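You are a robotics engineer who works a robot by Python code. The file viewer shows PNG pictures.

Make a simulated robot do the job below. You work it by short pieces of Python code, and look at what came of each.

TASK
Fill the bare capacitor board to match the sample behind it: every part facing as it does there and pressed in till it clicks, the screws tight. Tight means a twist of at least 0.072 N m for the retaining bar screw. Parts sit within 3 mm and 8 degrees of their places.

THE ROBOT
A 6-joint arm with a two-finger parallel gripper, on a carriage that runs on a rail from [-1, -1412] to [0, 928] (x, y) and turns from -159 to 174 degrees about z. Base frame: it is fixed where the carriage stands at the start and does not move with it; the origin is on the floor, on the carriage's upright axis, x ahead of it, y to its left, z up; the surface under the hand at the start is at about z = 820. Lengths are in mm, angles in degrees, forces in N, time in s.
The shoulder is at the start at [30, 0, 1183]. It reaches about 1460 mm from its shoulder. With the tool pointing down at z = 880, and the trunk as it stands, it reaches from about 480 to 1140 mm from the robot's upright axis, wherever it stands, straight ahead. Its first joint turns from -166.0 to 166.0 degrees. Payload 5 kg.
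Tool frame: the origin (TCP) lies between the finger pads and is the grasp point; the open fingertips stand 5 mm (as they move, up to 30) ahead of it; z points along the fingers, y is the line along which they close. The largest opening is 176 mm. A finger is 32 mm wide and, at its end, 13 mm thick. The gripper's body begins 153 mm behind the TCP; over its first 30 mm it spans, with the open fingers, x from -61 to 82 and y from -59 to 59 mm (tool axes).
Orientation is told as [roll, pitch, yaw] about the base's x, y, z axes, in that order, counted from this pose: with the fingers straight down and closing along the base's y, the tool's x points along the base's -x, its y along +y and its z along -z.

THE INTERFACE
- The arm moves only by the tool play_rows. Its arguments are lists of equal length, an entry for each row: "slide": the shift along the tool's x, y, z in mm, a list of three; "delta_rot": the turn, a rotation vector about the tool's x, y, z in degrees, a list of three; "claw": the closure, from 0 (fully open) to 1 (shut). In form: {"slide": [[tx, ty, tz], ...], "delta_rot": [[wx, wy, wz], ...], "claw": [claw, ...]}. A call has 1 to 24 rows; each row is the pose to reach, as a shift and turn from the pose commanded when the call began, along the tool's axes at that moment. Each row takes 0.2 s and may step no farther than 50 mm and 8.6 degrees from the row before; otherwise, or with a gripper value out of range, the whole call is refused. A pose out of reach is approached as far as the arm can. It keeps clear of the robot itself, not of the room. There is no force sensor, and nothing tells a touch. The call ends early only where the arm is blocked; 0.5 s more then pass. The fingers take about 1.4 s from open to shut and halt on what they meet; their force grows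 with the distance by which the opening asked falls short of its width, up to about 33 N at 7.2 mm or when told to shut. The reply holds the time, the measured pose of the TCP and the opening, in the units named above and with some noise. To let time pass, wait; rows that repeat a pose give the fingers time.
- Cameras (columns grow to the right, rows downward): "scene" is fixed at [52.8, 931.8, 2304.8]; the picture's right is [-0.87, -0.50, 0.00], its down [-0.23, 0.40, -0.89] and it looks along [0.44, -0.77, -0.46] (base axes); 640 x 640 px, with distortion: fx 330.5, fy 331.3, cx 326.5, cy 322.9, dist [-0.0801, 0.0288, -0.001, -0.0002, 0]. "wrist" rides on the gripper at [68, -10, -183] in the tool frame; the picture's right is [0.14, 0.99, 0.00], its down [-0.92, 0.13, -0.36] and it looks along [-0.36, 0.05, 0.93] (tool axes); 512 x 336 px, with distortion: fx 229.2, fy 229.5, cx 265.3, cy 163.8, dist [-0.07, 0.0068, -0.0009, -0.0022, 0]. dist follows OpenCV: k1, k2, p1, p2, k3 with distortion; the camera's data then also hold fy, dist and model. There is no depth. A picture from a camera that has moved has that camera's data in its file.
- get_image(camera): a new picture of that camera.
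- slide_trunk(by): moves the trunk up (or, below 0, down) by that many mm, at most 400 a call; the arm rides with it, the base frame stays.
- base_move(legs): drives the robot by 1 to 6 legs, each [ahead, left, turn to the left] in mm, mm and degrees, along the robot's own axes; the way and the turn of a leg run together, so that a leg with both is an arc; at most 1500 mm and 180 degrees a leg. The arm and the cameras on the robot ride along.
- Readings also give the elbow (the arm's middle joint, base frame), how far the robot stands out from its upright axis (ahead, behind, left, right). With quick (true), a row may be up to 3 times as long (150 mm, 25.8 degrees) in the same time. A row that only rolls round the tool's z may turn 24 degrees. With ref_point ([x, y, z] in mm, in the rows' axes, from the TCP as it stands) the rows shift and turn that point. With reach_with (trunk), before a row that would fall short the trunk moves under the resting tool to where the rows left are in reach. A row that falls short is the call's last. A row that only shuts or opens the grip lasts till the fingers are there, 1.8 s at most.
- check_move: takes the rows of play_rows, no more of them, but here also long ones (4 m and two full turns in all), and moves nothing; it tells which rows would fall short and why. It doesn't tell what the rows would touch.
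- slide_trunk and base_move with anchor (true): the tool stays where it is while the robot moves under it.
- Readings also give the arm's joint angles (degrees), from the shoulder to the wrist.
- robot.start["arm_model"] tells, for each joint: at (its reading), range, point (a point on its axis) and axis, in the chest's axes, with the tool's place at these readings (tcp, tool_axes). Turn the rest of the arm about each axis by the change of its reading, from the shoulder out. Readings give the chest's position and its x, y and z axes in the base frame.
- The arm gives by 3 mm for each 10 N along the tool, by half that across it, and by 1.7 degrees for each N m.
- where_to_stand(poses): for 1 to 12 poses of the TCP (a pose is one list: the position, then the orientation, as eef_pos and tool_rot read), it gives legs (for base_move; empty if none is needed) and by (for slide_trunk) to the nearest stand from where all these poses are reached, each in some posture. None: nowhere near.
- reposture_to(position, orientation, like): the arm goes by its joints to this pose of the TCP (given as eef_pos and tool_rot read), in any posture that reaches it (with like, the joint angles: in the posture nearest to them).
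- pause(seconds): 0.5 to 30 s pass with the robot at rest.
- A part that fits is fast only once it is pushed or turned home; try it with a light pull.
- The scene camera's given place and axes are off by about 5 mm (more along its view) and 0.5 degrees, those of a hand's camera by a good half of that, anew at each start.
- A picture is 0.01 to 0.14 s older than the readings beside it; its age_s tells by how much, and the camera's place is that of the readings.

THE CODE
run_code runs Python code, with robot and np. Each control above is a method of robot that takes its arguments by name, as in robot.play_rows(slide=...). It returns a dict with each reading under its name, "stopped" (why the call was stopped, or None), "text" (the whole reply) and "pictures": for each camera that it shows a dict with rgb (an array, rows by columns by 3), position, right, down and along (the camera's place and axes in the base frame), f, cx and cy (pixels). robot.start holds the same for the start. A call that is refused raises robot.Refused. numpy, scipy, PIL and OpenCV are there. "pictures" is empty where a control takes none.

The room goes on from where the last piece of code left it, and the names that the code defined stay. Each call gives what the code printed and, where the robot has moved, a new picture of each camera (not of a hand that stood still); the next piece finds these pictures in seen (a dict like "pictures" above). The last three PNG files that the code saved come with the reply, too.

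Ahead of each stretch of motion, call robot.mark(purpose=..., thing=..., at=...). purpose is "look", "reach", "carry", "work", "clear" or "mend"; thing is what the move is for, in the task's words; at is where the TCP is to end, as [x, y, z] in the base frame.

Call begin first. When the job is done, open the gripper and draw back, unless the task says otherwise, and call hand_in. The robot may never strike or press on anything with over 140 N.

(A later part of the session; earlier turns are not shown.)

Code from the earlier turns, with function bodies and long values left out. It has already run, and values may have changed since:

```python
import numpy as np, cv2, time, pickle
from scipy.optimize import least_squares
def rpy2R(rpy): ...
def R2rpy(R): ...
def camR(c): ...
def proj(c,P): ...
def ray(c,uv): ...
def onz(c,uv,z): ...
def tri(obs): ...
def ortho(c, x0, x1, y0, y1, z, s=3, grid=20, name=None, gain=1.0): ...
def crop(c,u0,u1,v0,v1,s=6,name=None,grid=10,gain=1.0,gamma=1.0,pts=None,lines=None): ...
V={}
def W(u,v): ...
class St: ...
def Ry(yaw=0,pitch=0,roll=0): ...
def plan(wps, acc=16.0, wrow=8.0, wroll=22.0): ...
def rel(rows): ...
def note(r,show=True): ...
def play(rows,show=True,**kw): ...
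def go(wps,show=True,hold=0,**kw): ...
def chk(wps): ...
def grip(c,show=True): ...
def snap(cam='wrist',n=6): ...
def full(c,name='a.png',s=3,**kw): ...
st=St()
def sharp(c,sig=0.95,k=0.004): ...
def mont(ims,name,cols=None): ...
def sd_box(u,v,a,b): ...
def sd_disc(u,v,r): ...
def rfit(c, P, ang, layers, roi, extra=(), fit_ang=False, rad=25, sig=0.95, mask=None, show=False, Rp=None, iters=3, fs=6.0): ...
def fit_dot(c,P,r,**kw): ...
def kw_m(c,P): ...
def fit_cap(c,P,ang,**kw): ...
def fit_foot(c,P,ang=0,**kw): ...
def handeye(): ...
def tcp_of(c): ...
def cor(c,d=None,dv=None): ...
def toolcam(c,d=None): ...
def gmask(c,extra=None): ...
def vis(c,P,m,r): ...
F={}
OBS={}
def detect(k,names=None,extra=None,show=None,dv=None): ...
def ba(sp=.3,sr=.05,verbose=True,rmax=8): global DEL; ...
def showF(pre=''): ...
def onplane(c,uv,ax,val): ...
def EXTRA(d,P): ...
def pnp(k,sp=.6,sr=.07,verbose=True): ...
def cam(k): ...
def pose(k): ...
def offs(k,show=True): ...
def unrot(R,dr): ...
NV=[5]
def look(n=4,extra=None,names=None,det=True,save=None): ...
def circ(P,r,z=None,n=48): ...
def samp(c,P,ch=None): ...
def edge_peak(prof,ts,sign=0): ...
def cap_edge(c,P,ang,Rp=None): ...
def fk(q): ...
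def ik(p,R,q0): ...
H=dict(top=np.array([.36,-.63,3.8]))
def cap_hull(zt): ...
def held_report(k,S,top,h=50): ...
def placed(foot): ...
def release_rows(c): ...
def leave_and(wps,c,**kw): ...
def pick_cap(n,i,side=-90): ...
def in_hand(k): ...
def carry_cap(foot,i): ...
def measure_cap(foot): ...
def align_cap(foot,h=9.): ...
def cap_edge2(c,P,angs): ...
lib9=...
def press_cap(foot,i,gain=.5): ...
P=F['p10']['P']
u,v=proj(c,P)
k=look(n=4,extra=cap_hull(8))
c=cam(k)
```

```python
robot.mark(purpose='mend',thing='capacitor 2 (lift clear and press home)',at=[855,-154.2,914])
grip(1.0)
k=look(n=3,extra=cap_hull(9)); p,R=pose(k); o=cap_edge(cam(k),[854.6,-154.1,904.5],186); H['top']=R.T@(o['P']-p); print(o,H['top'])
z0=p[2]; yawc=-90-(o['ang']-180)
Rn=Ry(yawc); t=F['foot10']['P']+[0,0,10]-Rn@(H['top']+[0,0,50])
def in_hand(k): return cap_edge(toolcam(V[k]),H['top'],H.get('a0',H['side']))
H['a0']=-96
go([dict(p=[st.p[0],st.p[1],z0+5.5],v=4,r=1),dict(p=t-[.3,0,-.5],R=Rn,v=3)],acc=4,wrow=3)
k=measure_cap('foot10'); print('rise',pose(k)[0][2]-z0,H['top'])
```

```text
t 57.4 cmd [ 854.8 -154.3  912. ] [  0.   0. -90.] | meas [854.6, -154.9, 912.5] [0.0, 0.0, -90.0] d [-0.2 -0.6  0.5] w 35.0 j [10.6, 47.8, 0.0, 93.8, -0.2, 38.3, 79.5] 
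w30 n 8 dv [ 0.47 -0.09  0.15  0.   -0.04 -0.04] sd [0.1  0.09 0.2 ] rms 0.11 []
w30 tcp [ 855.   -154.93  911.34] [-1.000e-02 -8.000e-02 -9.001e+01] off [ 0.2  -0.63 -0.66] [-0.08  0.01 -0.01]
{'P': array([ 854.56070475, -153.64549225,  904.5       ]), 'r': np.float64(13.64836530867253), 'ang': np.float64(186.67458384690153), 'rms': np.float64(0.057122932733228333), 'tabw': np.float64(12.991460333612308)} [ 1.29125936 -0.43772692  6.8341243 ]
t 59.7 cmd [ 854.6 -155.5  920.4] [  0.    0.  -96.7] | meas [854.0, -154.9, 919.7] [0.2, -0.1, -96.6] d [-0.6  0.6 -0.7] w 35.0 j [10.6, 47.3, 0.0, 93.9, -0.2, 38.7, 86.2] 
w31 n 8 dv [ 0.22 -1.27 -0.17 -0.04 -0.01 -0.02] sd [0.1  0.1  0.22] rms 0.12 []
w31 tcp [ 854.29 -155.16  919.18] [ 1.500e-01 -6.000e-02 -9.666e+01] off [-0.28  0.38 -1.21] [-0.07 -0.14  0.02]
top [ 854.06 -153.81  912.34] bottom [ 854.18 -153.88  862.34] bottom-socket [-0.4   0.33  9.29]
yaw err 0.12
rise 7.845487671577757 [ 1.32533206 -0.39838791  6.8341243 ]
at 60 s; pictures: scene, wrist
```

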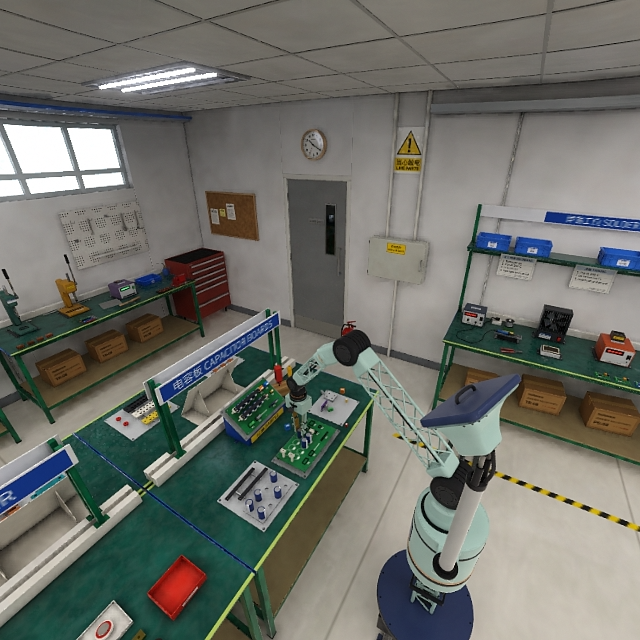

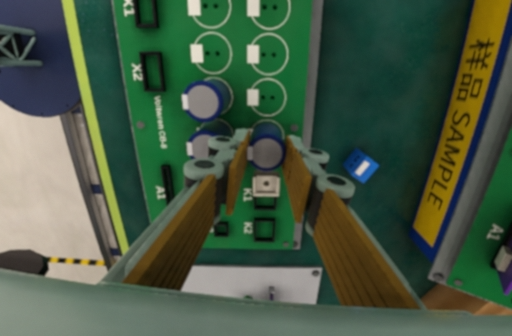

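```python
H['top']=cap_edge(toolcam(V['w31']),[1,-.4,7.7],-96)['P']; H['err']=held_report('w31',F['foot10']['P'],H['top'])-F['foot10']['P']
ok=press_cap('foot10',2)
k='w%d'%NV[0]; c=cam(k)
print('p01',np.round(cap_edge(c,F['p01']['P'],180)['P'],2)); print(np.round(cap_edge2(c,F['p00']['P'],np.array([70,85,100,115,130,140,220,230]))-13.75,2))
```

```text
top [ 854.08 -154.1   911.48] bottom [ 854.2  -154.17  861.48] bottom-socket [-0.38  0.04  8.42]
t 60.7 cmd [ 854.8 -155.6  905.8] [  0.    0.  -96.7] | meas [854.7, -154.4, 911.8] [0.0, 0.1, -96.6] d [-0.1  1.2  6. ] w 35.0 j [10.7, 47.9, 0.0, 93.7, 0.2, 38.3, 85.8] 
w32 n 8 dv [ 0.1  -0.72  0.76  0.01 -0.01 -0.03] sd [0.1  0.09 0.2 ] rms 0.12 []
w32 tcp [ 854.83 -155.05  910.77] [-0.000e+00  8.000e-02 -9.667e+01] off [0.07 0.5  5.01] [ 0.08 -0.01  0.  ]
top [ 854.61 -153.97  903.07] bottom [ 854.61 -153.9   853.07] bottom-socket [0.03 0.31 0.01]
t 61.5 cmd [ 854.8 -155.6  915. ] [  0.    0.  -96.7] | meas [854.7, -154.4, 911.8] [0.0, 0.1, -96.6] d [-0.1  1.2 -3.2] w 35.0 j [10.7, 47.8, 0.0, 93.9, 0.2, 38.2, 85.8] 
w33 n 8 dv [ 0.17 -0.66  0.68  0.01 -0.01 -0.02] sd [0.1  0.1  0.21] rms 0.13 []
w33 tcp [ 854.83 -154.98  910.72] [ 1.000e-02  6.000e-02 -9.668e+01] off [ 0.07  0.58 -4.23] [ 0.06 -0.02 -0.  ]
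top [ 854.6  -153.9   903.03] bottom [ 854.62 -153.85  853.03] bottom-socket [ 0.03  0.36 -0.03]
in hand [ 1.04 -0.35  7.7 ] -96.98 rise -0.04 0.0
HOLDS
p01 [ 798.77 -112.02  902.9 ]
[ 0.32  0.27  0.28  0.17  0.17  0.07 -0.39 -2.08]
at 62 s; pictures: scene, wrist
```

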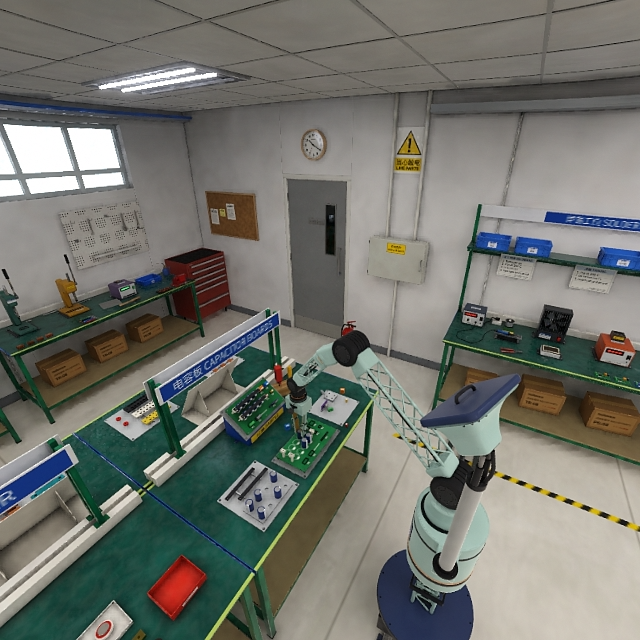

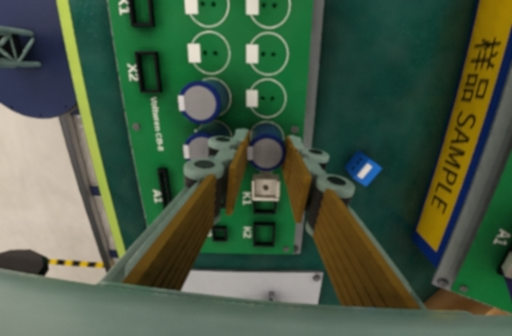

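```python
lib9+=r'''
def in_hand(k): return cap_edge(toolcam(V[k]),H['top'],H.get('a0',H['side']))
def pick_cap(n,i,side=-90,prev=None):
    P=F[n]['P']; a=np.median([o['ang'] for (kk,m),o in OBS.items() if m==n and o['rms']<2.5])
    yaw=(a-side+180)%360-180; R=Ry(yaw); t=np.r_[P[:2],P[2]+7.5]-R@np.array([0,-.4,0]); off=np.array([.2,.1,-.3])
    x,y=st.p[:2]
    robot.mark(purpose='clear',thing='capacitor %d'%(prev or i-1),at=[round(x),round(y),945]); grip(.75,show=False)
    robot.mark(purpose='reach',thing='capacitor %d'%i,at=t.round(1).tolist())
    go([dict(p=[x+.4,y,939],v=7,r=1),dict(p=[x+.4,y,972],r=24,v=30),dict(p=np.r_[(t-off)[:2],955],R=R,r=24),dict(p=np.r_[(t-off)[:2],922],v=20,r=1),dict(p=t-off,v=11)],acc=12)
    grip(1.0); F[n]['gone']=True
    k=look(extra=cap_hull(7.5)); p,Rm=pose(k); o=cap_edge(cam(k),P,a); H['top']=Rm.T@(o['P']-p); H['side']=side; H['a0']=side
    print('in hand',np.round(H['top'],2),'ang',round(o['ang']-a,2),'r',round(o['r'],2),'rms',round(o['rms'],3),'moved',np.round(o['P']-P,2))
    assert 33<st.r['grip_width']<36.5 and np.abs(H['top'][:2]).max()<3 and o['rms']<.2
    return k
def carry_cap(foot,i,dy=1.5):
    S=F[foot]['P']; Rt=Ry(H['side']); t=S+[0,0,10]-Rt@(H['top']+[0,0,50]); off=np.array([.3,.2,-.6]); q=t-off
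    robot.mark(purpose='carry',thing='capacitor %d'%i,at=(t-[0,0,10]).round(1).tolist())
    go([dict(p=[st.p[0],st.p[1],st.p[2]+14],v=12,r=1),dict(p=[st.p[0],st.p[1],998],r=26,v=32),dict(p=[q[0],q[1]+dy,1002],R=Rt,r=24,v=42),dict(p=[q[0],q[1]+dy,975],v=14,r=1),dict(p=q,v=11)],acc=10)
    return measure_cap(foot)
def check_placed(k):
    c=cam(k); m=gmask(c,cap_hull(H['top'][2]) if st.claw>.9 else None)
    for n in sorted(F):
        if F[n]['g']=='pcap':
            P=F[n]['P'].copy(); P[2]=903.2; A=np.arange(-140,141,10); pts=P+13.75*np.c_[np.cos(np.radians(A)),np.sin(np.radians(A)),0*A]
            uv=np.round(proj(c,pts)).astype(int); ok=(uv[:,0]>3)&(uv[:,0]<508)&(uv[:,1]>3)&(uv[:,1]<332); ok[ok]=m[uv[ok,1],uv[ok,0]]
            if ok.sum()<6: continue
            e=cap_edge2(c,P,A[ok])-13.75; Ar=np.radians(A[ok])
            o=least_squares(lambda x:x[0]*np.cos(Ar)+x[1]*np.sin(Ar)-e,[0,0],loss='soft_l1',f_scale=.1); d=(P-c['position']); d=d[:2]/-d[2]
            print('  ',n,'n',ok.sum(),'shift',np.round(o.x,2),'(1.5 mm raised would read',np.round(1.5*d,2),') res',round(np.median(np.abs(o.fun)),2),'ang',round(cap_edge(c,P,180)['ang'],1) if ok.sum()>24 else '')
'''
open('lib9.py','w').write(lib9); exec(lib9)
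k=pick_cap('cap12',4,prev=2)
k=carry_cap('foot11',4); check_placed(k); full(sharp(V[k],.9,.03),'b.png',s=2)
```

```text
t 67.1 cmd [820.  256.9 894.6] [  0.   0. -50.] | meas [820.3, 256.1, 894.7] [0.0, -0.1, -50.0] d [ 0.3 -0.8  0.1] w 44.1 j [-18.0, 48.4, 0.0, 95.4, 0.0, 36.2, 68.1] 
t 67.9 cmd [820.  256.9 894.6] [  0.   0. -50.] | meas [820.3, 256.0, 894.9] [0.1, -0.1, -50.0] d [ 0.3 -0.9  0.3] w 34.9 j [-18.0, 48.4, 0.0, 95.4, 0.0, 36.1, 68.0] 
w34 n 5 dv [-0.17  0.07  0.61 -0.02  0.01  0.05] sd [0.06 0.07 0.17] rms 0.18 []
w34 tcp [819.43 256.35 894.04] [ 5.000e-02 -2.000e-02 -5.015e+01] off [-0.62 -0.54 -0.57] [ 0.02 -0.05 -0.12]
in hand [-0.13 -0.41  7.23] ang -0.25 r 13.69 rms 0.052 moved [-0.74 -0.75  0.  ]
t 72.7 cmd [ 854.7 -112.1  920.9] [  0.   0. -90.] | meas [853.7, -110.4, 918.5] [-0.1, 0.1, -90.0] d [-1.   1.7 -2.4] w 34.9 j [7.7, 46.9, 0.0, 94.8, 0.1, 38.3, 82.2] 
w35 n 9 dv [ 1.61  0.33  0.09  0.03 -0.02 -0.05] sd [0.09 0.09 0.18] rms 0.13 []
w35 tcp [ 854.14 -111.22  918.32] [-1.000e-01  8.000e-02 -9.001e+01] off [-0.59  0.93 -2.6 ] [ 0.08  0.1  -0.01]
top [ 853.72 -111.56  911.09] bottom [ 853.63 -111.49  861.09] bottom-socket [-0.98  0.58  8.  ]
yaw err -7.68
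   p10 n 29 shift [ 0.34 -0.86] (1.5 mm raised would read [ 0.08 -0.81] ) res 0.1 ang 182.8
at 73 s; pictures: scene, wrist, b.png
```

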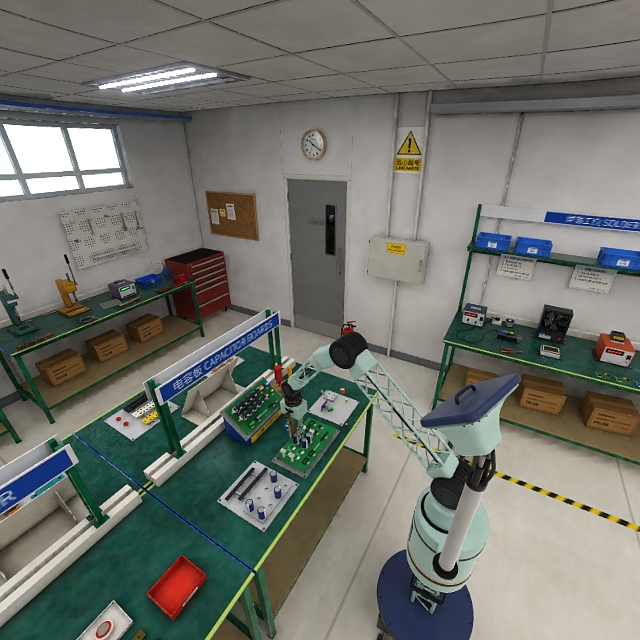

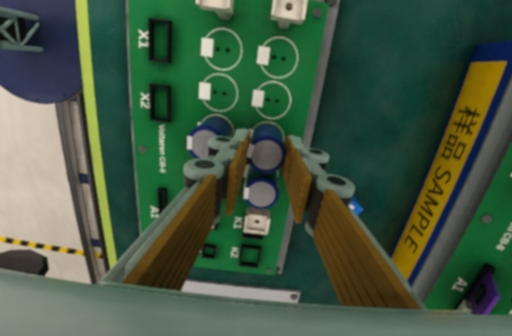

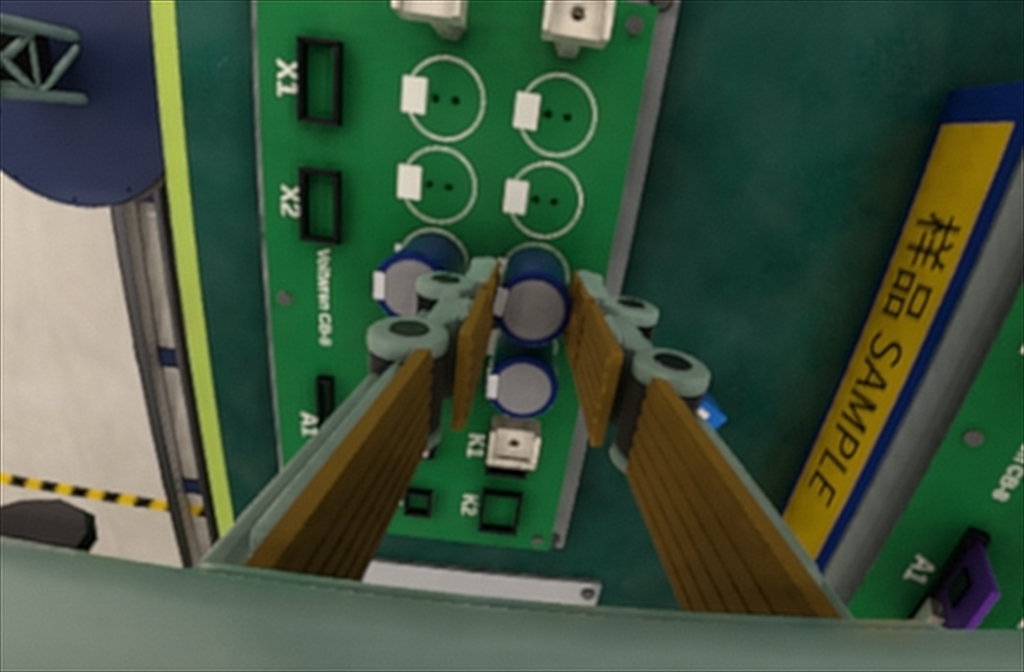

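```python
mont([crop(sharp(V[k],.9,.03),232,302,112,215,s=7,grid=0,gamma=.7) for k in ['w34','w35','w17']],'a.png')
for k in ['w34','w35']:
    print(cap_edge(toolcam(V[k]),H['top'],-90)); print(cap_edge(toolcam(V[k]),H['top'],-83))
check_placed('w33'); check_placed('w35')
print(np.round(cap_edge2(cam('w35'),F['p01']['P'],np.array([70,85,100,115,130,140,220,230]))-13.75,2))
```

```text
{'P': array([-0.12904733, -0.41486484,  7.23247236]), 'r': np.float64(13.685483454873529), 'ang': np.float64(-89.88767831836299), 'rms': np.float64(0.051511085707841985), 'tabw': np.float64(12.29033234830599)}
{'P': array([-0.12909392, -0.4145158 ,  7.23247236]), 'r': np.float64(13.685437245502136), 'ang': np.float64(-89.87352156104092), 'rms': np.float64(0.05151781954041967), 'tabw': np.float64(12.289667626348729)}
{'P': array([-0.3463005 , -0.40476275,  7.23247236]), 'r': np.float64(13.771904381161262), 'ang': np.float64(-82.3346416030121), 'rms': np.float64(0.053496299890312966), 'tabw': np.float64(12.982345975223364)}
{'P': array([-0.34630352, -0.4047653 ,  7.23247236]), 'r': np.float64(13.771904866213296), 'ang': np.float64(-82.33422914081308), 'rms': np.float64(0.053511773121076966), 'tabw': np.float64(12.982215720668274)}
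   p01 n 29 shift [0.23 0.04] (1.5 mm raised would read [-0.42 -0.18] ) res 0.04 ang 180.2
   p10 n 29 shift [ 0.34 -0.86] (1.5 mm raised would read [ 0.08 -0.81] ) res 0.1 ang 182.8
[-0.1  -0.07 -0.13 -0.12 -0.1  -0.14  0.11  0.2 ]
at 73 s; pictures: a.png
```

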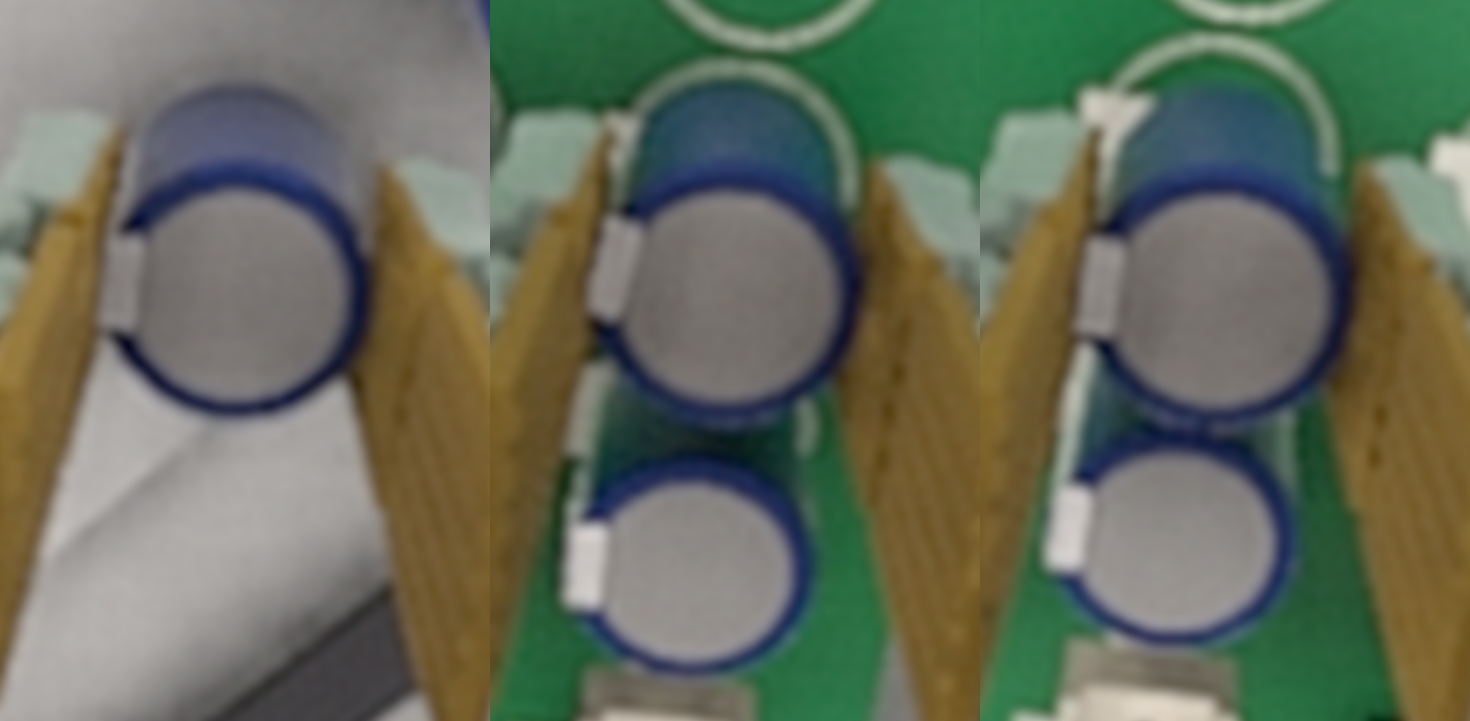

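```python
for l in st.log[-9:]: print(l['t'],np.round(l['cmd'],1),l['claw'],'|',np.round(l['pos']-l['cmd'],1),l['rot'],l['w'])
tc=toolcam(V['w29'])
for n,uv in [('pad tip near L',[243.5,129]),('tip outer L',[230,128]),('neck L',[226,137]),('k1 outer',[201,139])]:
    print(n,np.round(onplane(tc,uv,0,16),1))
L=[[[16,s*(21.6+y),z] for y,z in [(0,-20),(0,30),(13,30),(13,10),(13,-10)]] for s in(-1,1)]+[[[16,s*21.6,30],[-16,s*21.6,30],[-16,s*21.6,-10]] for s in(-1,1)]
mont([crop(sharp(tc,.9,.03),195,255,118,178,s=13,grid=0,gamma=.8,lines=L),crop(sharp(tc,.9,.03),280,340,122,182,s=13,grid=0,gamma=.8,lines=L)],'a.png')
c=cam('w35'); P=F['p00']['P']; u,v=proj(c,P); print(u,v)
crop(sharp(c,.9,.03),150,320,110,260,s=7,grid=0,name='b.png',lines=[circ(F[n]['P'],13.75,903.2) for n in['p00','p01','p10']])
```

```text
56.7 [ 854.8 -154.3  912. ] 0.75 | [ 1.6 -1.   3. ] [ -0.4   0.  -89.8] 43.2
57.4 [ 854.8 -154.3  912. ] 1.0 | [-0.2 -0.6  0.5] [  0.   0. -90.] 35.0
59.7 [ 854.6 -155.5  920.4] 1.0 | [-0.6  0.6 -0.7] [  0.2  -0.1 -96.6] 35.0
60.7 [ 854.8 -155.6  905.8] 1.0 | [-0.1  1.2  6. ] [  0.    0.1 -96.6] 35.0
61.5 [ 854.8 -155.6  915. ] 1.0 | [-0.1  1.2 -3.2] [  0.    0.1 -96.6] 35.0
62.7 [ 854.8 -155.6  915. ] 0.75 | [1.1 0.8 0.7] [  0.    0.  -96.6] 44.1
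67.1 [820.  256.9 894.6] 0.75 | [ 0.3 -0.8  0.1] [  0.   -0.1 -50. ] 44.1
67.9 [820.  256.9 894.6] 1.0 | [ 0.3 -0.9  0.3] [  0.1  -0.1 -50. ] 34.9
72.7 [ 854.7 -112.1  920.9] 1.0 | [-1.   1.7 -2.4] [ -0.1   0.1 -90. ] 34.9
pad tip near L [ 16.  -23.3  23. ]
tip outer L [ 16.  -35.1  19.9]
neck L [ 16.  -33.8 -11. ]
k1 outer [ 16.  -49.5 -24.7]
203.3728597592646 185.94900604954154
at 73 s; pictures: a.png, b.png
```

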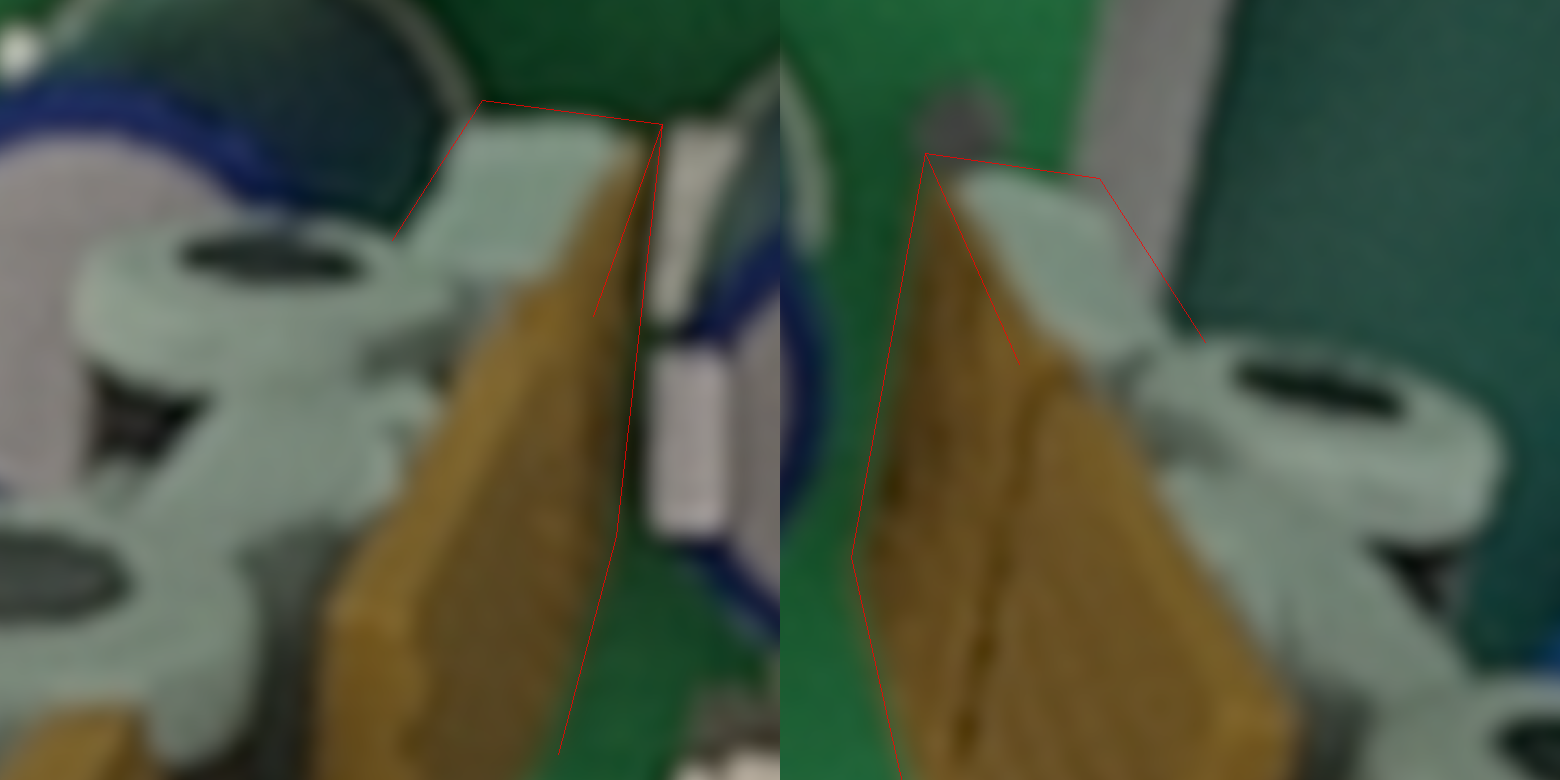

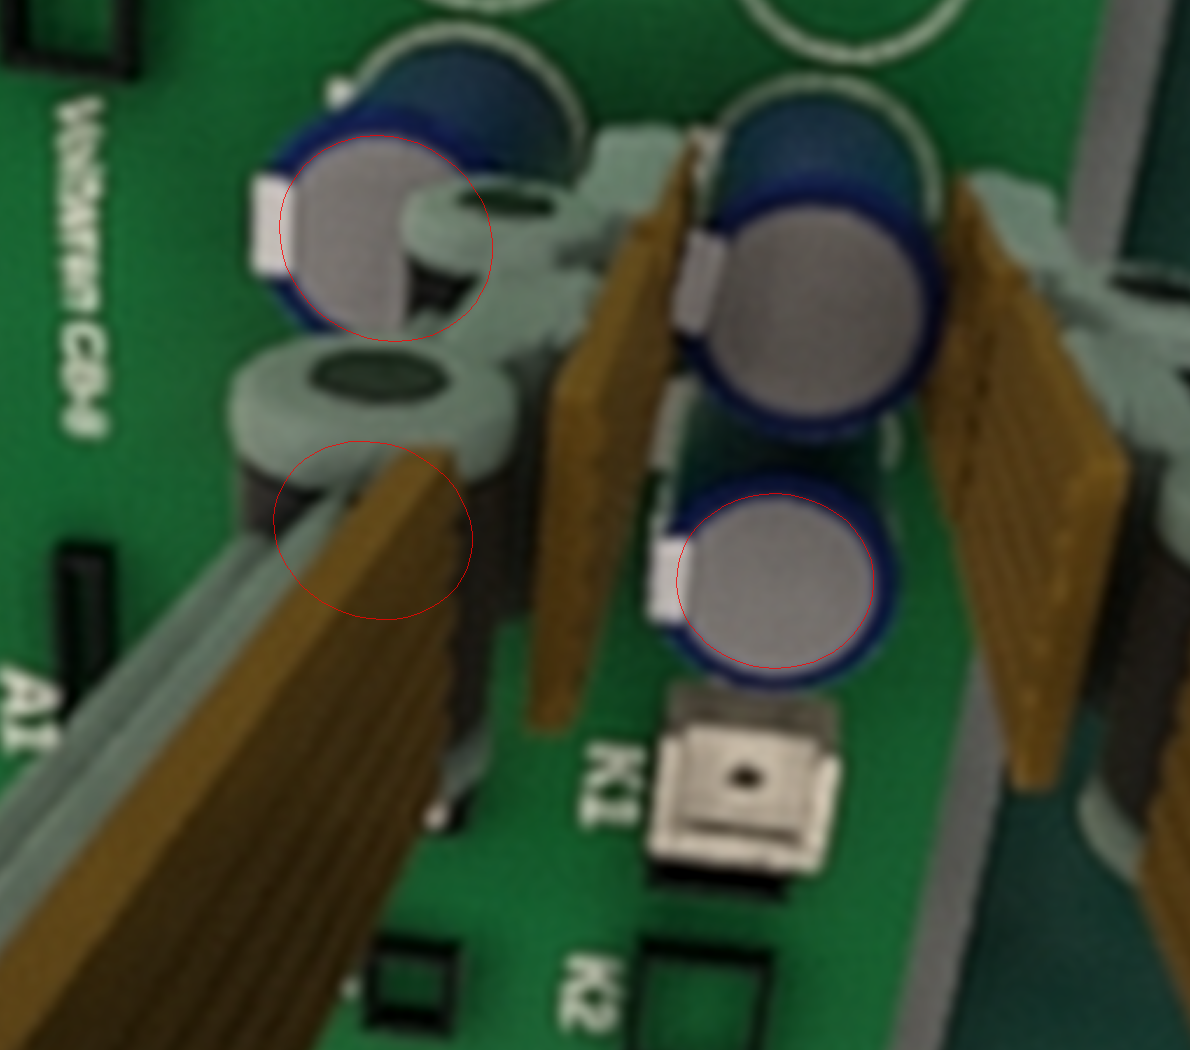

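```python
H['a0']=-82.3; H['top']=in_hand('w35')['P']
S=F['foot12']['P']; Rt=Ry(-82.3); t=S+[0,0,10]-Rt@(H['top']+[0,0,50]); q=t-[.1,.2,-1]
robot.mark(purpose='carry',thing='capacitor 4',at=(t-[0,0,10]).round(1).tolist())
go([dict(p=[st.p[0],st.p[1]+10,st.p[2]+4],v=10,r=5),dict(p=q+[0,-8,3],R=Rt,v=12,r=5),dict(p=q,v=6)],acc=5)
k=measure_cap('foot12'); print(H); check_placed(k)
full(sharp(V[k],.9,.03),'b.png',s=2)
```

```text
t 74.5 cmd [854.9 -70.  921.3] [  0.    0.  -82.3] | meas [854.7, -68.6, 920.6] [-0.1, -0.3, -82.4] d [-0.2  1.4 -0.7] w 34.9 j [4.7, 46.6, 0.0, 95.5, -0.3, 38.0, 77.9] 
w36 n 7 dv [-0.44 -0.27  0.03  0.   -0.    0.01] sd [0.11 0.11 0.22] rms 0.09 []
w36 tcp [854.5  -69.45 920.2 ] [ -0.13  -0.16 -82.46] off [-0.4   0.54 -1.11] [-0.18  0.1  -0.16]
top [854.15 -69.88 912.97] bottom [854.06 -70.04 862.97] bottom-socket [-0.59  0.15  9.9 ]
yaw err -0.17
{'top': array([-0.36211568, -0.3910833 ,  7.23247236]), 'side': -90, 'err': array([-0.59405502,  0.15358681,  9.8965495 ]), 'yawerr': np.float64(-0.1664078797583386), 'a0': -82.3}
   p10 n 27 shift [ 0.4  -1.04] (1.5 mm raised would read [ 0.14 -1.11] ) res 0.12 ang 182.8
at 74 s; pictures: scene, wrist, b.png
```

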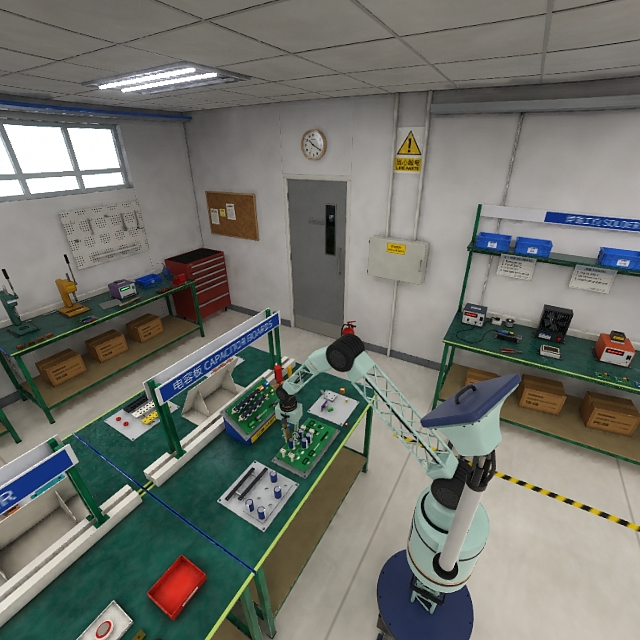

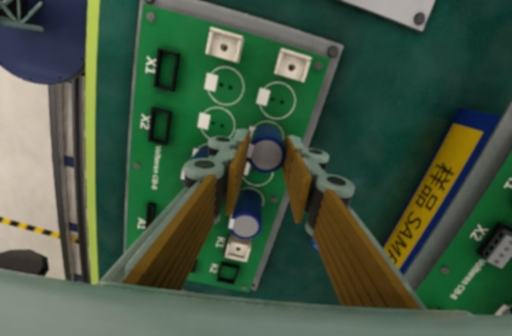

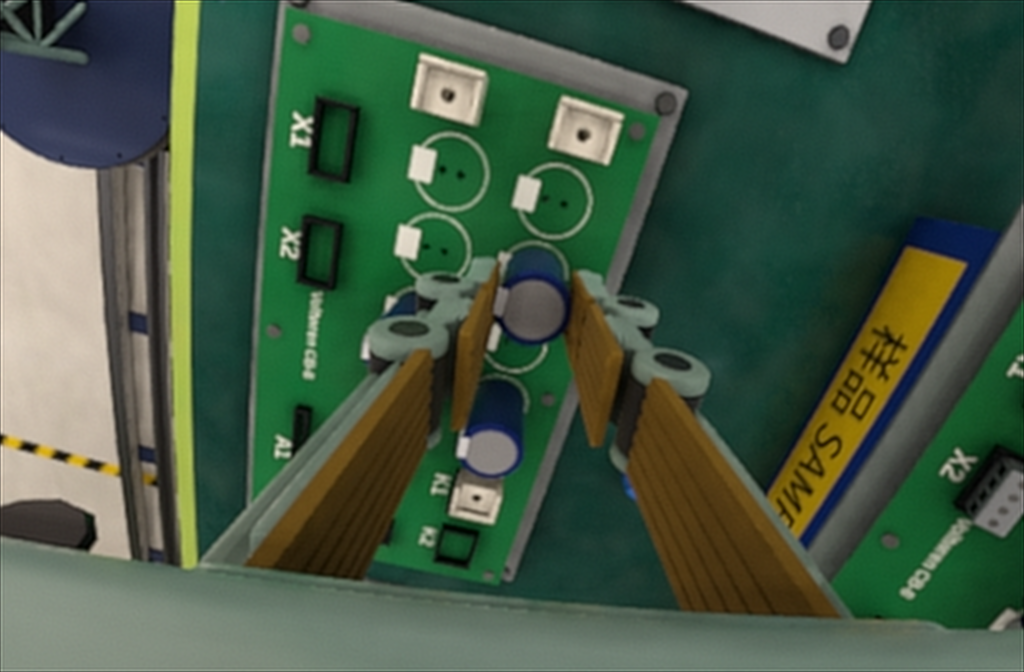

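```python
ok=press_cap('foot12',4)
if ok:
    x,y=st.p[:2]
    robot.mark(purpose='clear',thing='capacitor 4',at=[round(x),round(y),945]); grip(.745,show=False)
    robot.mark(purpose='mend',thing='capacitor 2 (grip shallow)',at=[855,-154.2,921.5])
    go([dict(p=[x+.4,y,940],v=7,r=1),dict(p=[x+.4,y,952],v=12,r=8),dict(p=[854.9,-154.2,952],R=Ry(-90),v=24,r=8,claw=.772,at=.1),dict(p=[854.9,-154.2,938],v=6)],acc=6)
    k=look(n=4); check_placed(k); c=cam(k)
    print(np.round(cap_edge2(c,np.r_[F['p00']['P'][:2],903.2],np.array([70,85,100,115,130,140,220,230]))-13.75,2))
    full(sharp(V[k],.9,.03),'b.png',s=3)
```

```text
t 75.6 cmd [855.2 -70.1 905.3] [  0.    0.  -82.3] | meas [855.1, -70.6, 910.8] [-0.2, -0.1, -82.5] d [-0.1 -0.5  5.5] w 34.9 j [4.8, 47.4, 0.0, 95.3, -0.1, 37.5, 77.7] 
w37 n 8 dv [ 0.58 -1.07 -0.05 -0.02 -0.02  0.02] sd [0.09 0.09 0.21] rms 0.16 []
w37 tcp [855.13 -69.81 910.05] [-2.500e-01 -5.000e-02 -8.245e+01] off [-0.07  0.26  4.74] [-0.09  0.24 -0.15]
top [854.76 -70.23 902.82] bottom [854.56 -70.3  852.82] bottom-socket [-0.1  -0.11 -0.26]
t 76.4 cmd [855.2 -70.1 914.5] [  0.    0.  -82.3] | meas [855.1, -70.7, 910.8] [-0.2, -0.1, -82.5] d [-0.1 -0.6 -3.7] w 34.9 j [4.8, 47.3, 0.0, 95.3, -0.1, 37.6, 77.6] 
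w38 n 8 dv [ 0.54 -0.99 -0.08 -0.02 -0.03  0.01] sd [0.09 0.1  0.21] rms 0.17 []
w38 tcp [855.2  -69.87 910.04] [ -0.3   -0.   -82.46] off [-0.01  0.2  -4.47] [-0.04  0.3  -0.16]
top [854.82 -70.29 902.81] bottom [854.56 -70.33 852.81] bottom-socket [-0.09 -0.14 -0.27]
in hand [-0.36 -0.38  7.23] -82.18 rise -0.01 0.0
HOLDS
t 80.5 cmd [ 854.9 -154.2  938. ] [  0.   0. -90.] | meas [854.5, -152.9, 936.8] [0.3, -0.1, -89.7] d [-0.4  1.3 -1.2] w 40.1 j [10.5, 46.2, 0.0, 93.6, 0.0, 39.9, 79.3] 
w39 n 9 dv [-0.1  -0.45  0.48  0.01  0.03 -0.05] sd [0.12 0.11 0.19] rms 0.16 []
w39 tcp [ 855.12 -153.23  936.35] [  0.24  -0.09 -89.86] off [ 0.22  0.97 -1.65] [-0.09 -0.24  0.14]
   p00 n 6 shift [-0.55  0.38] (1.5 mm raised would read [-0.32 -0.46] ) res 0.06 ang 
   p01 n 29 shift [0.12 0.04] (1.5 mm raised would read [-0.32 -0.16] ) res 0.03 ang 179.8
   p10 n 29 shift [ 0.35 -0.42] (1.5 mm raised would read [ 0.07 -0.46] ) res 0.1 ang 182.4
   p12 n 29 shift [0.03 0.07] (1.5 mm raised would read [0.07 0.13] ) res 0.03 ang 179.4
[ 0.3   0.44  0.39  0.63  0.61  0.68 -0.01 -0.15]
at 80 s; pictures: scene, wrist, b.png
```

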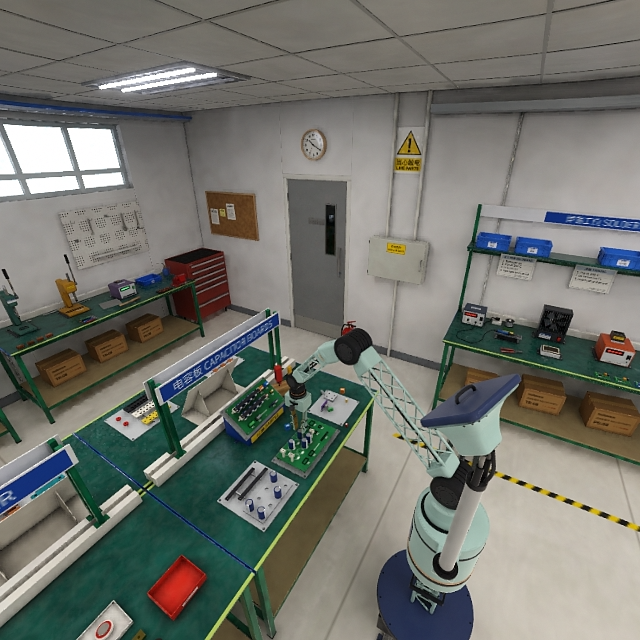

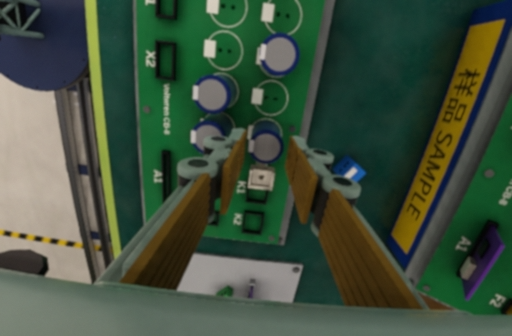

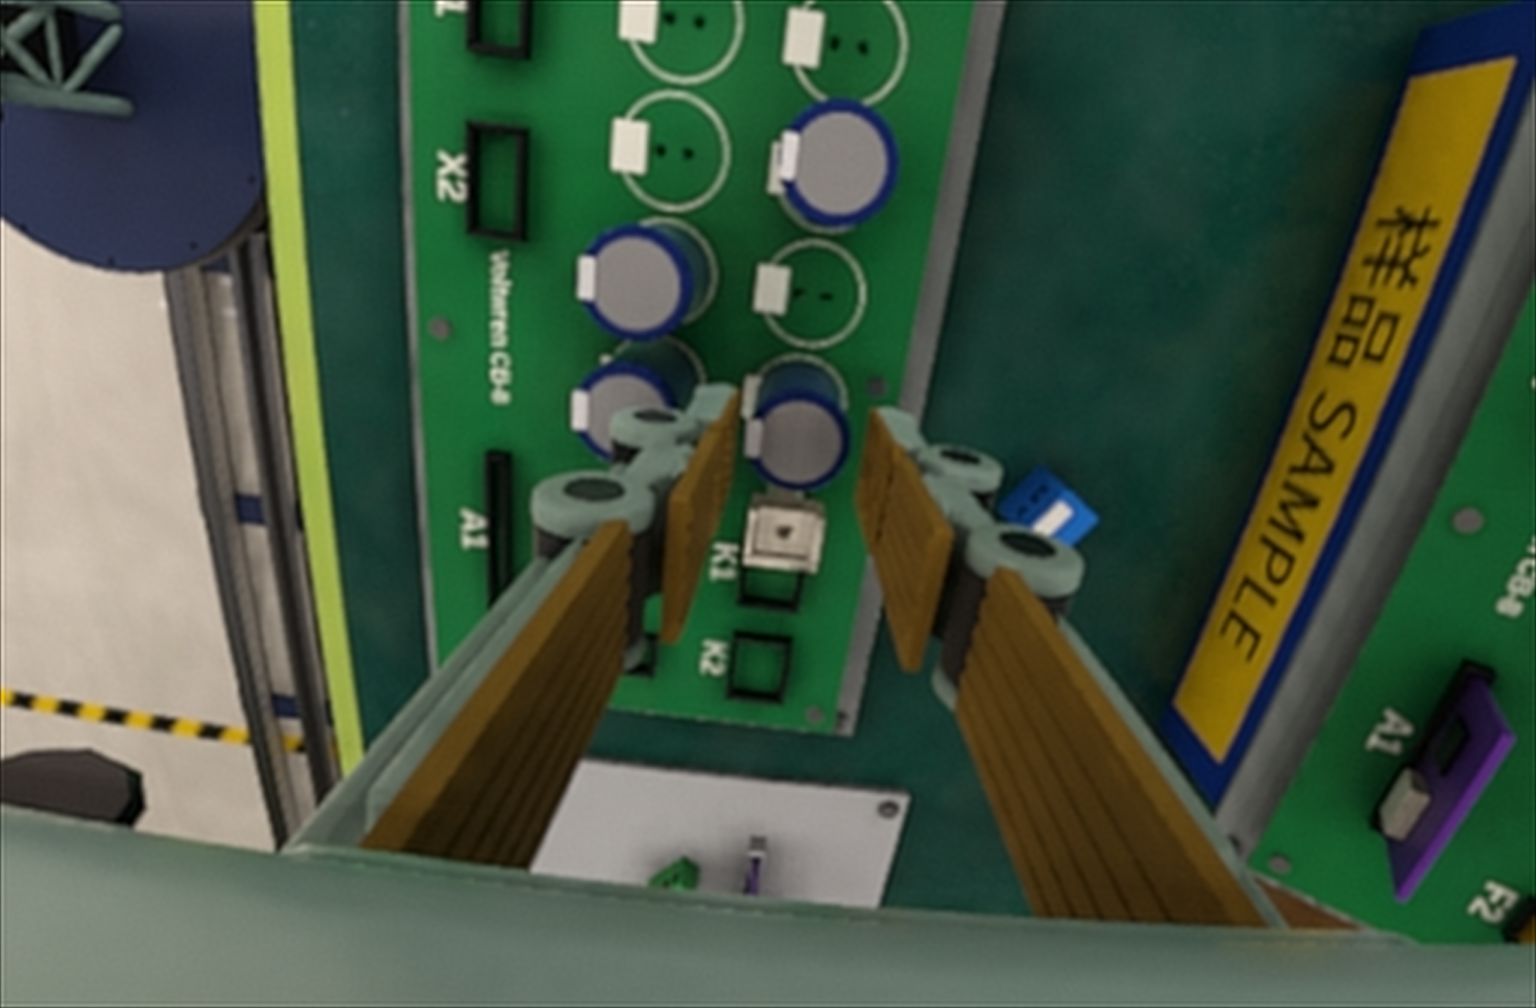

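```python
lib9+=r'''
def regrip(n,foot,i,zt=17.,ztop=904.6):
    S=F[foot]['P']
    go([dict(p=[S[0]+.3,S[1],ztop+zt+.8],v=5)],acc=4); k0=look(n=2,extra=cap_hull(zt)); o0=cap_edge(cam(k0),np.r_[S[:2],ztop],180); print('before',np.round(o0['P'],2),round(o0['r'],2),round(o0['ang'],1))
    grip(1.0)
    k=look(n=3,extra=cap_hull(zt)); p,R=pose(k); o=cap_edge(cam(k),np.r_[S[:2],ztop],180); H['top']=R.T@(o['P']-p); print('gripped',np.round(o['P'],2),round(o['r'],2),round(o['ang'],1),np.round(H['top'],2))
    H['a0']=-90-(o['ang']-180); return k,o
def lift_square(foot,k,o):
    S=F[foot]['P']; z0=pose(k)[0][2]; Rn=Ry(R2rpy(st.R)[2]-(o['ang']-180)); t=S+[0,0,8.5]-Rn@(H['top']+[0,0,50])
    go([dict(p=[st.p[0],st.p[1],z0+4.2],v=4,r=1),dict(p=t-[.1,.2,-.7],R=Rn,v=3)],acc=4,wrow=3)
    k=measure_cap(foot); print('rise',pose(k)[0][2]-z0,H['top']); return k
'''
open('lib9.py','w').write(lib9); exec(lib9)
robot.mark(purpose='mend',thing='capacitor 2 (lift clear and press home)',at=[855,-154.2,921.5])
k,o=regrip('p10','foot10',2)
k=lift_square('foot10',k,o)
```

```text
t 81.8 cmd [ 854.9 -154.2  922.4] [  0.   0. -90.] | meas [855.0, -154.4, 921.7] [0.3, -0.2, -89.7] d [ 0.1 -0.2 -0.7] w 40.1 j [10.5, 47.1, 0.0, 93.8, 0.0, 38.8, 79.3] 
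w40 n 8 dv [ 0.02 -0.98 -0.45  0.    0.   -0.01] sd [0.1  0.1  0.18] rms 0.1 []
w40 tcp [ 855.36 -153.44  921.23] [ 2.300e-01 -3.000e-02 -8.989e+01] off [ 0.48  0.76 -1.17] [-0.03 -0.23  0.11]
before [ 854.78 -154.34  904.6 ] 13.76 182.3
t 82.3 cmd [ 854.9 -154.2  922.4] [  0.   0. -90.] | meas [854.9, -154.4, 921.8] [0.3, -0.2, -89.7] d [ 0.  -0.2 -0.6] w 34.8 j [10.5, 47.2, 0.0, 93.8, 0.0, 38.8, 79.3] 
w41 n 8 dv [ 0.04 -1.   -0.44  0.01 -0.01 -0.01] sd [0.1  0.1  0.18] rms 0.1 []
w41 tcp [ 855.27 -153.46  921.33] [ 2.400e-01 -2.000e-02 -8.989e+01] off [ 0.39  0.75 -1.07] [-0.02 -0.24  0.11]
gripped [ 855.03 -154.34  904.6 ] 13.71 182.4 [-0.88 -0.32 16.73]
t 84.0 cmd [ 854.8 -153.5  929. ] [  0.    0.  -92.4] | meas [855.6, -154.1, 927.8] [0.0, -0.2, -92.4] d [ 0.8 -0.6 -1.2] w 34.8 j [10.4, 46.8, 0.0, 93.5, -0.3, 39.7, 82.2] 
w42 n 8 dv [ 1.18  0.14  0.76  0.02 -0.04 -0.04] sd [0.11 0.1  0.18] rms 0.07 []
w42 tcp [ 855.46 -153.    928.17] [-4.000e-02 -1.700e-01 -9.246e+01] off [ 0.62  0.55 -0.82] [-0.17  0.05 -0.08]
top [ 855.07 -153.91  911.44] bottom [ 855.03 -154.06  861.44] bottom-socket [0.45 0.15 8.38]
yaw err -0.11
rise 6.834111916731899 [-0.87821945 -0.32831997 16.73200521]
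at 84 s; pictures: scene, wrist
```

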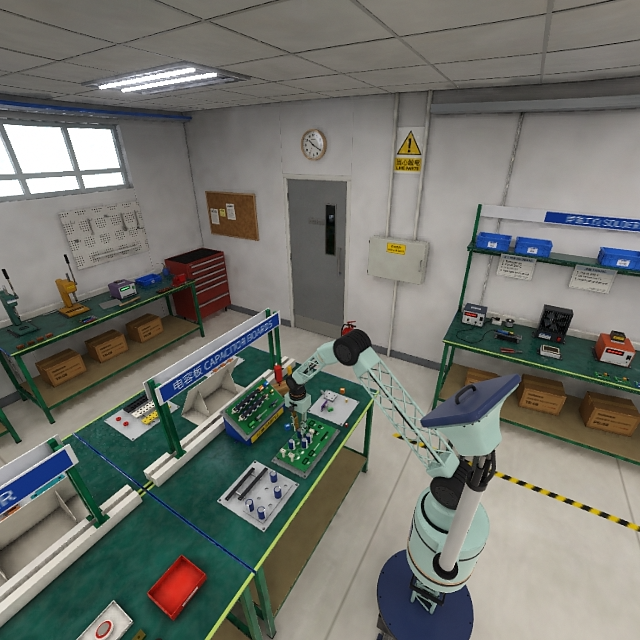

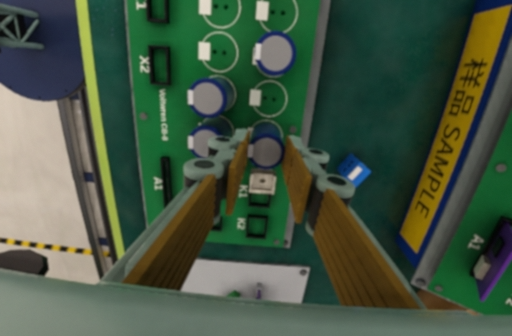

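```python
lib9=lib9.replace("cap_hull(3.7)","cap_hull(H['top'][2])"); exec(lib9)
ok=press_cap('foot10',2)
if ok:
    x,y=st.p[:2]
    robot.mark(purpose='clear',thing='capacitor 2',at=[round(x),round(y),940]); grip(.772)
    k=look(n=3); check_placed(k)
    robot.mark(purpose='mend',thing='capacitor 1 (grip shallow)',at=[799,-154.2,921.5])
    go([dict(p=[x+.2,y,937],v=5,r=1),dict(p=[x+.2,y,946],v=8,r=6),dict(p=[798.9,-154.2,946],R=Ry(-90),v=18,r=6),dict(p=[798.9,-154.2,938],v=5)],acc=5)
    k=look(n=4); check_placed(k); c=cam(k)
    print(np.round(cap_edge2(c,np.r_[F['p10']['P'][:2],903.2],np.array([-45,-30,-15,0,15,30,45,60,75,90]))-13.75,2))
    full(sharp(V[k],.9,.03),'b.png',s=2)
```

```text
t 84.9 cmd [ 854.6 -153.6  914.8] [  0.    0.  -92.4] | meas [855.0, -153.8, 919.5] [0.1, -0.1, -92.4] d [ 0.4 -0.2  4.7] w 34.8 j [10.5, 47.3, 0.0, 93.7, -0.2, 38.9, 82.1] 
w43 n 7 dv [-0.1  -0.77  0.88 -0.01  0.   -0.03] sd [0.1  0.1  0.21] rms 0.05 []
w43 tcp [ 855.04 -153.12  919.91] [ 8.000e-02 -1.000e-01 -9.244e+01] off [0.42 0.5  5.12] [-0.1  -0.07 -0.05]
top [ 854.69 -154.01  903.18] bottom [ 854.76 -154.1   853.18] bottom-socket [0.18 0.1  0.12]
t 85.7 cmd [ 854.6 -153.6  924. ] [  0.    0.  -92.4] | meas [855.0, -153.8, 919.5] [0.1, -0.1, -92.4] d [ 0.4 -0.2 -4.5] w 34.8 j [10.4, 47.2, 0.0, 93.8, -0.2, 38.9, 82.1] 
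w44 n 7 dv [-0.15 -0.76  0.79 -0.01 -0.01 -0.03] sd [0.11 0.1  0.21] rms 0.06 []
w44 tcp [ 855.07 -153.12  919.92] [ 5.000e-02 -1.100e-01 -9.244e+01] off [ 0.46  0.49 -4.07] [-0.11 -0.05 -0.06]
top [ 854.72 -154.02  903.19] bottom [ 854.76 -154.12  853.19] bottom-socket [0.18 0.09 0.13]
in hand [-0.89 -0.34 16.73] -92.23 rise 0.01 0.0
HOLDS
t 86.5 cmd [ 854.6 -153.6  924. ] [  0.    0.  -92.4] | meas [855.0, -152.5, 924.2] [0.1, -0.1, -92.4] d [0.4 1.1 0.2] w 39.6 j [10.4, 47.1, 0.0, 93.7, -0.2, 39.1, 82.1] 
w45 n 7 dv [-0.09 -0.63  0.56 -0.02  0.    0.08] sd [0.11 0.11 0.22] rms 0.11 []
w45 tcp [ 855.07 -153.12  922.99] [ 8.000e-02 -1.200e-01 -9.248e+01] off [ 0.46  0.5  -1.  ] [-0.12 -0.07 -0.09]
   p01 n 29 shift [ 0.15 -0.  ] (1.5 mm raised would read [-0.36 -0.18] ) res 0.04 ang 180.3
   p10 n 29 shift [0.02 0.24] (1.5 mm raised would read [ 0.05 -0.49] ) res 0.02 ang 179.8
   p12 n 29 shift [ 0.02 -0.02] (1.5 mm raised would read [0.05 0.13] ) res 0.02 ang 179.5
t 89.1 cmd [ 798.9 -154.2  938. ] [  0.   0. -90.] | meas [798.8, -153.5, 938.0] [0.0, 0.2, -90.0] d [-0.1  0.7  0. ] w 39.6 j [11.4, 42.9, 0.0, 101.7, 0.4, 35.5, 78.2] 
w46 n 7 dv [ 0.13 -1.43  0.95 -0.   -0.03 -0.03] sd [0.13 0.12 0.26] rms 0.11 []
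w46 tcp [ 799.2  -153.83  937.92] [-3.000e-02  1.800e-01 -9.002e+01] off [ 0.3   0.37 -0.08] [ 0.18  0.03 -0.02]
   p00 n 29 shift [-0.51  0.51] (1.5 mm raised would read [ 0.07 -0.44] ) res 0.03 ang 180.1
   p01 n 29 shift [ 0.11 -0.06] (1.5 mm raised would read [ 0.07 -0.15] ) res 0.04 ang 180.2
   p12 n 29 shift [0.08 0.02] (1.5 mm raised would read [0.45 0.14] ) res 0.03 ang 179.9
[-0.14  0.91  0.2   0.08  0.15  0.13  0.19  0.2   0.21  0.22]
at 89 s; pictures: scene, wrist, b.png
```

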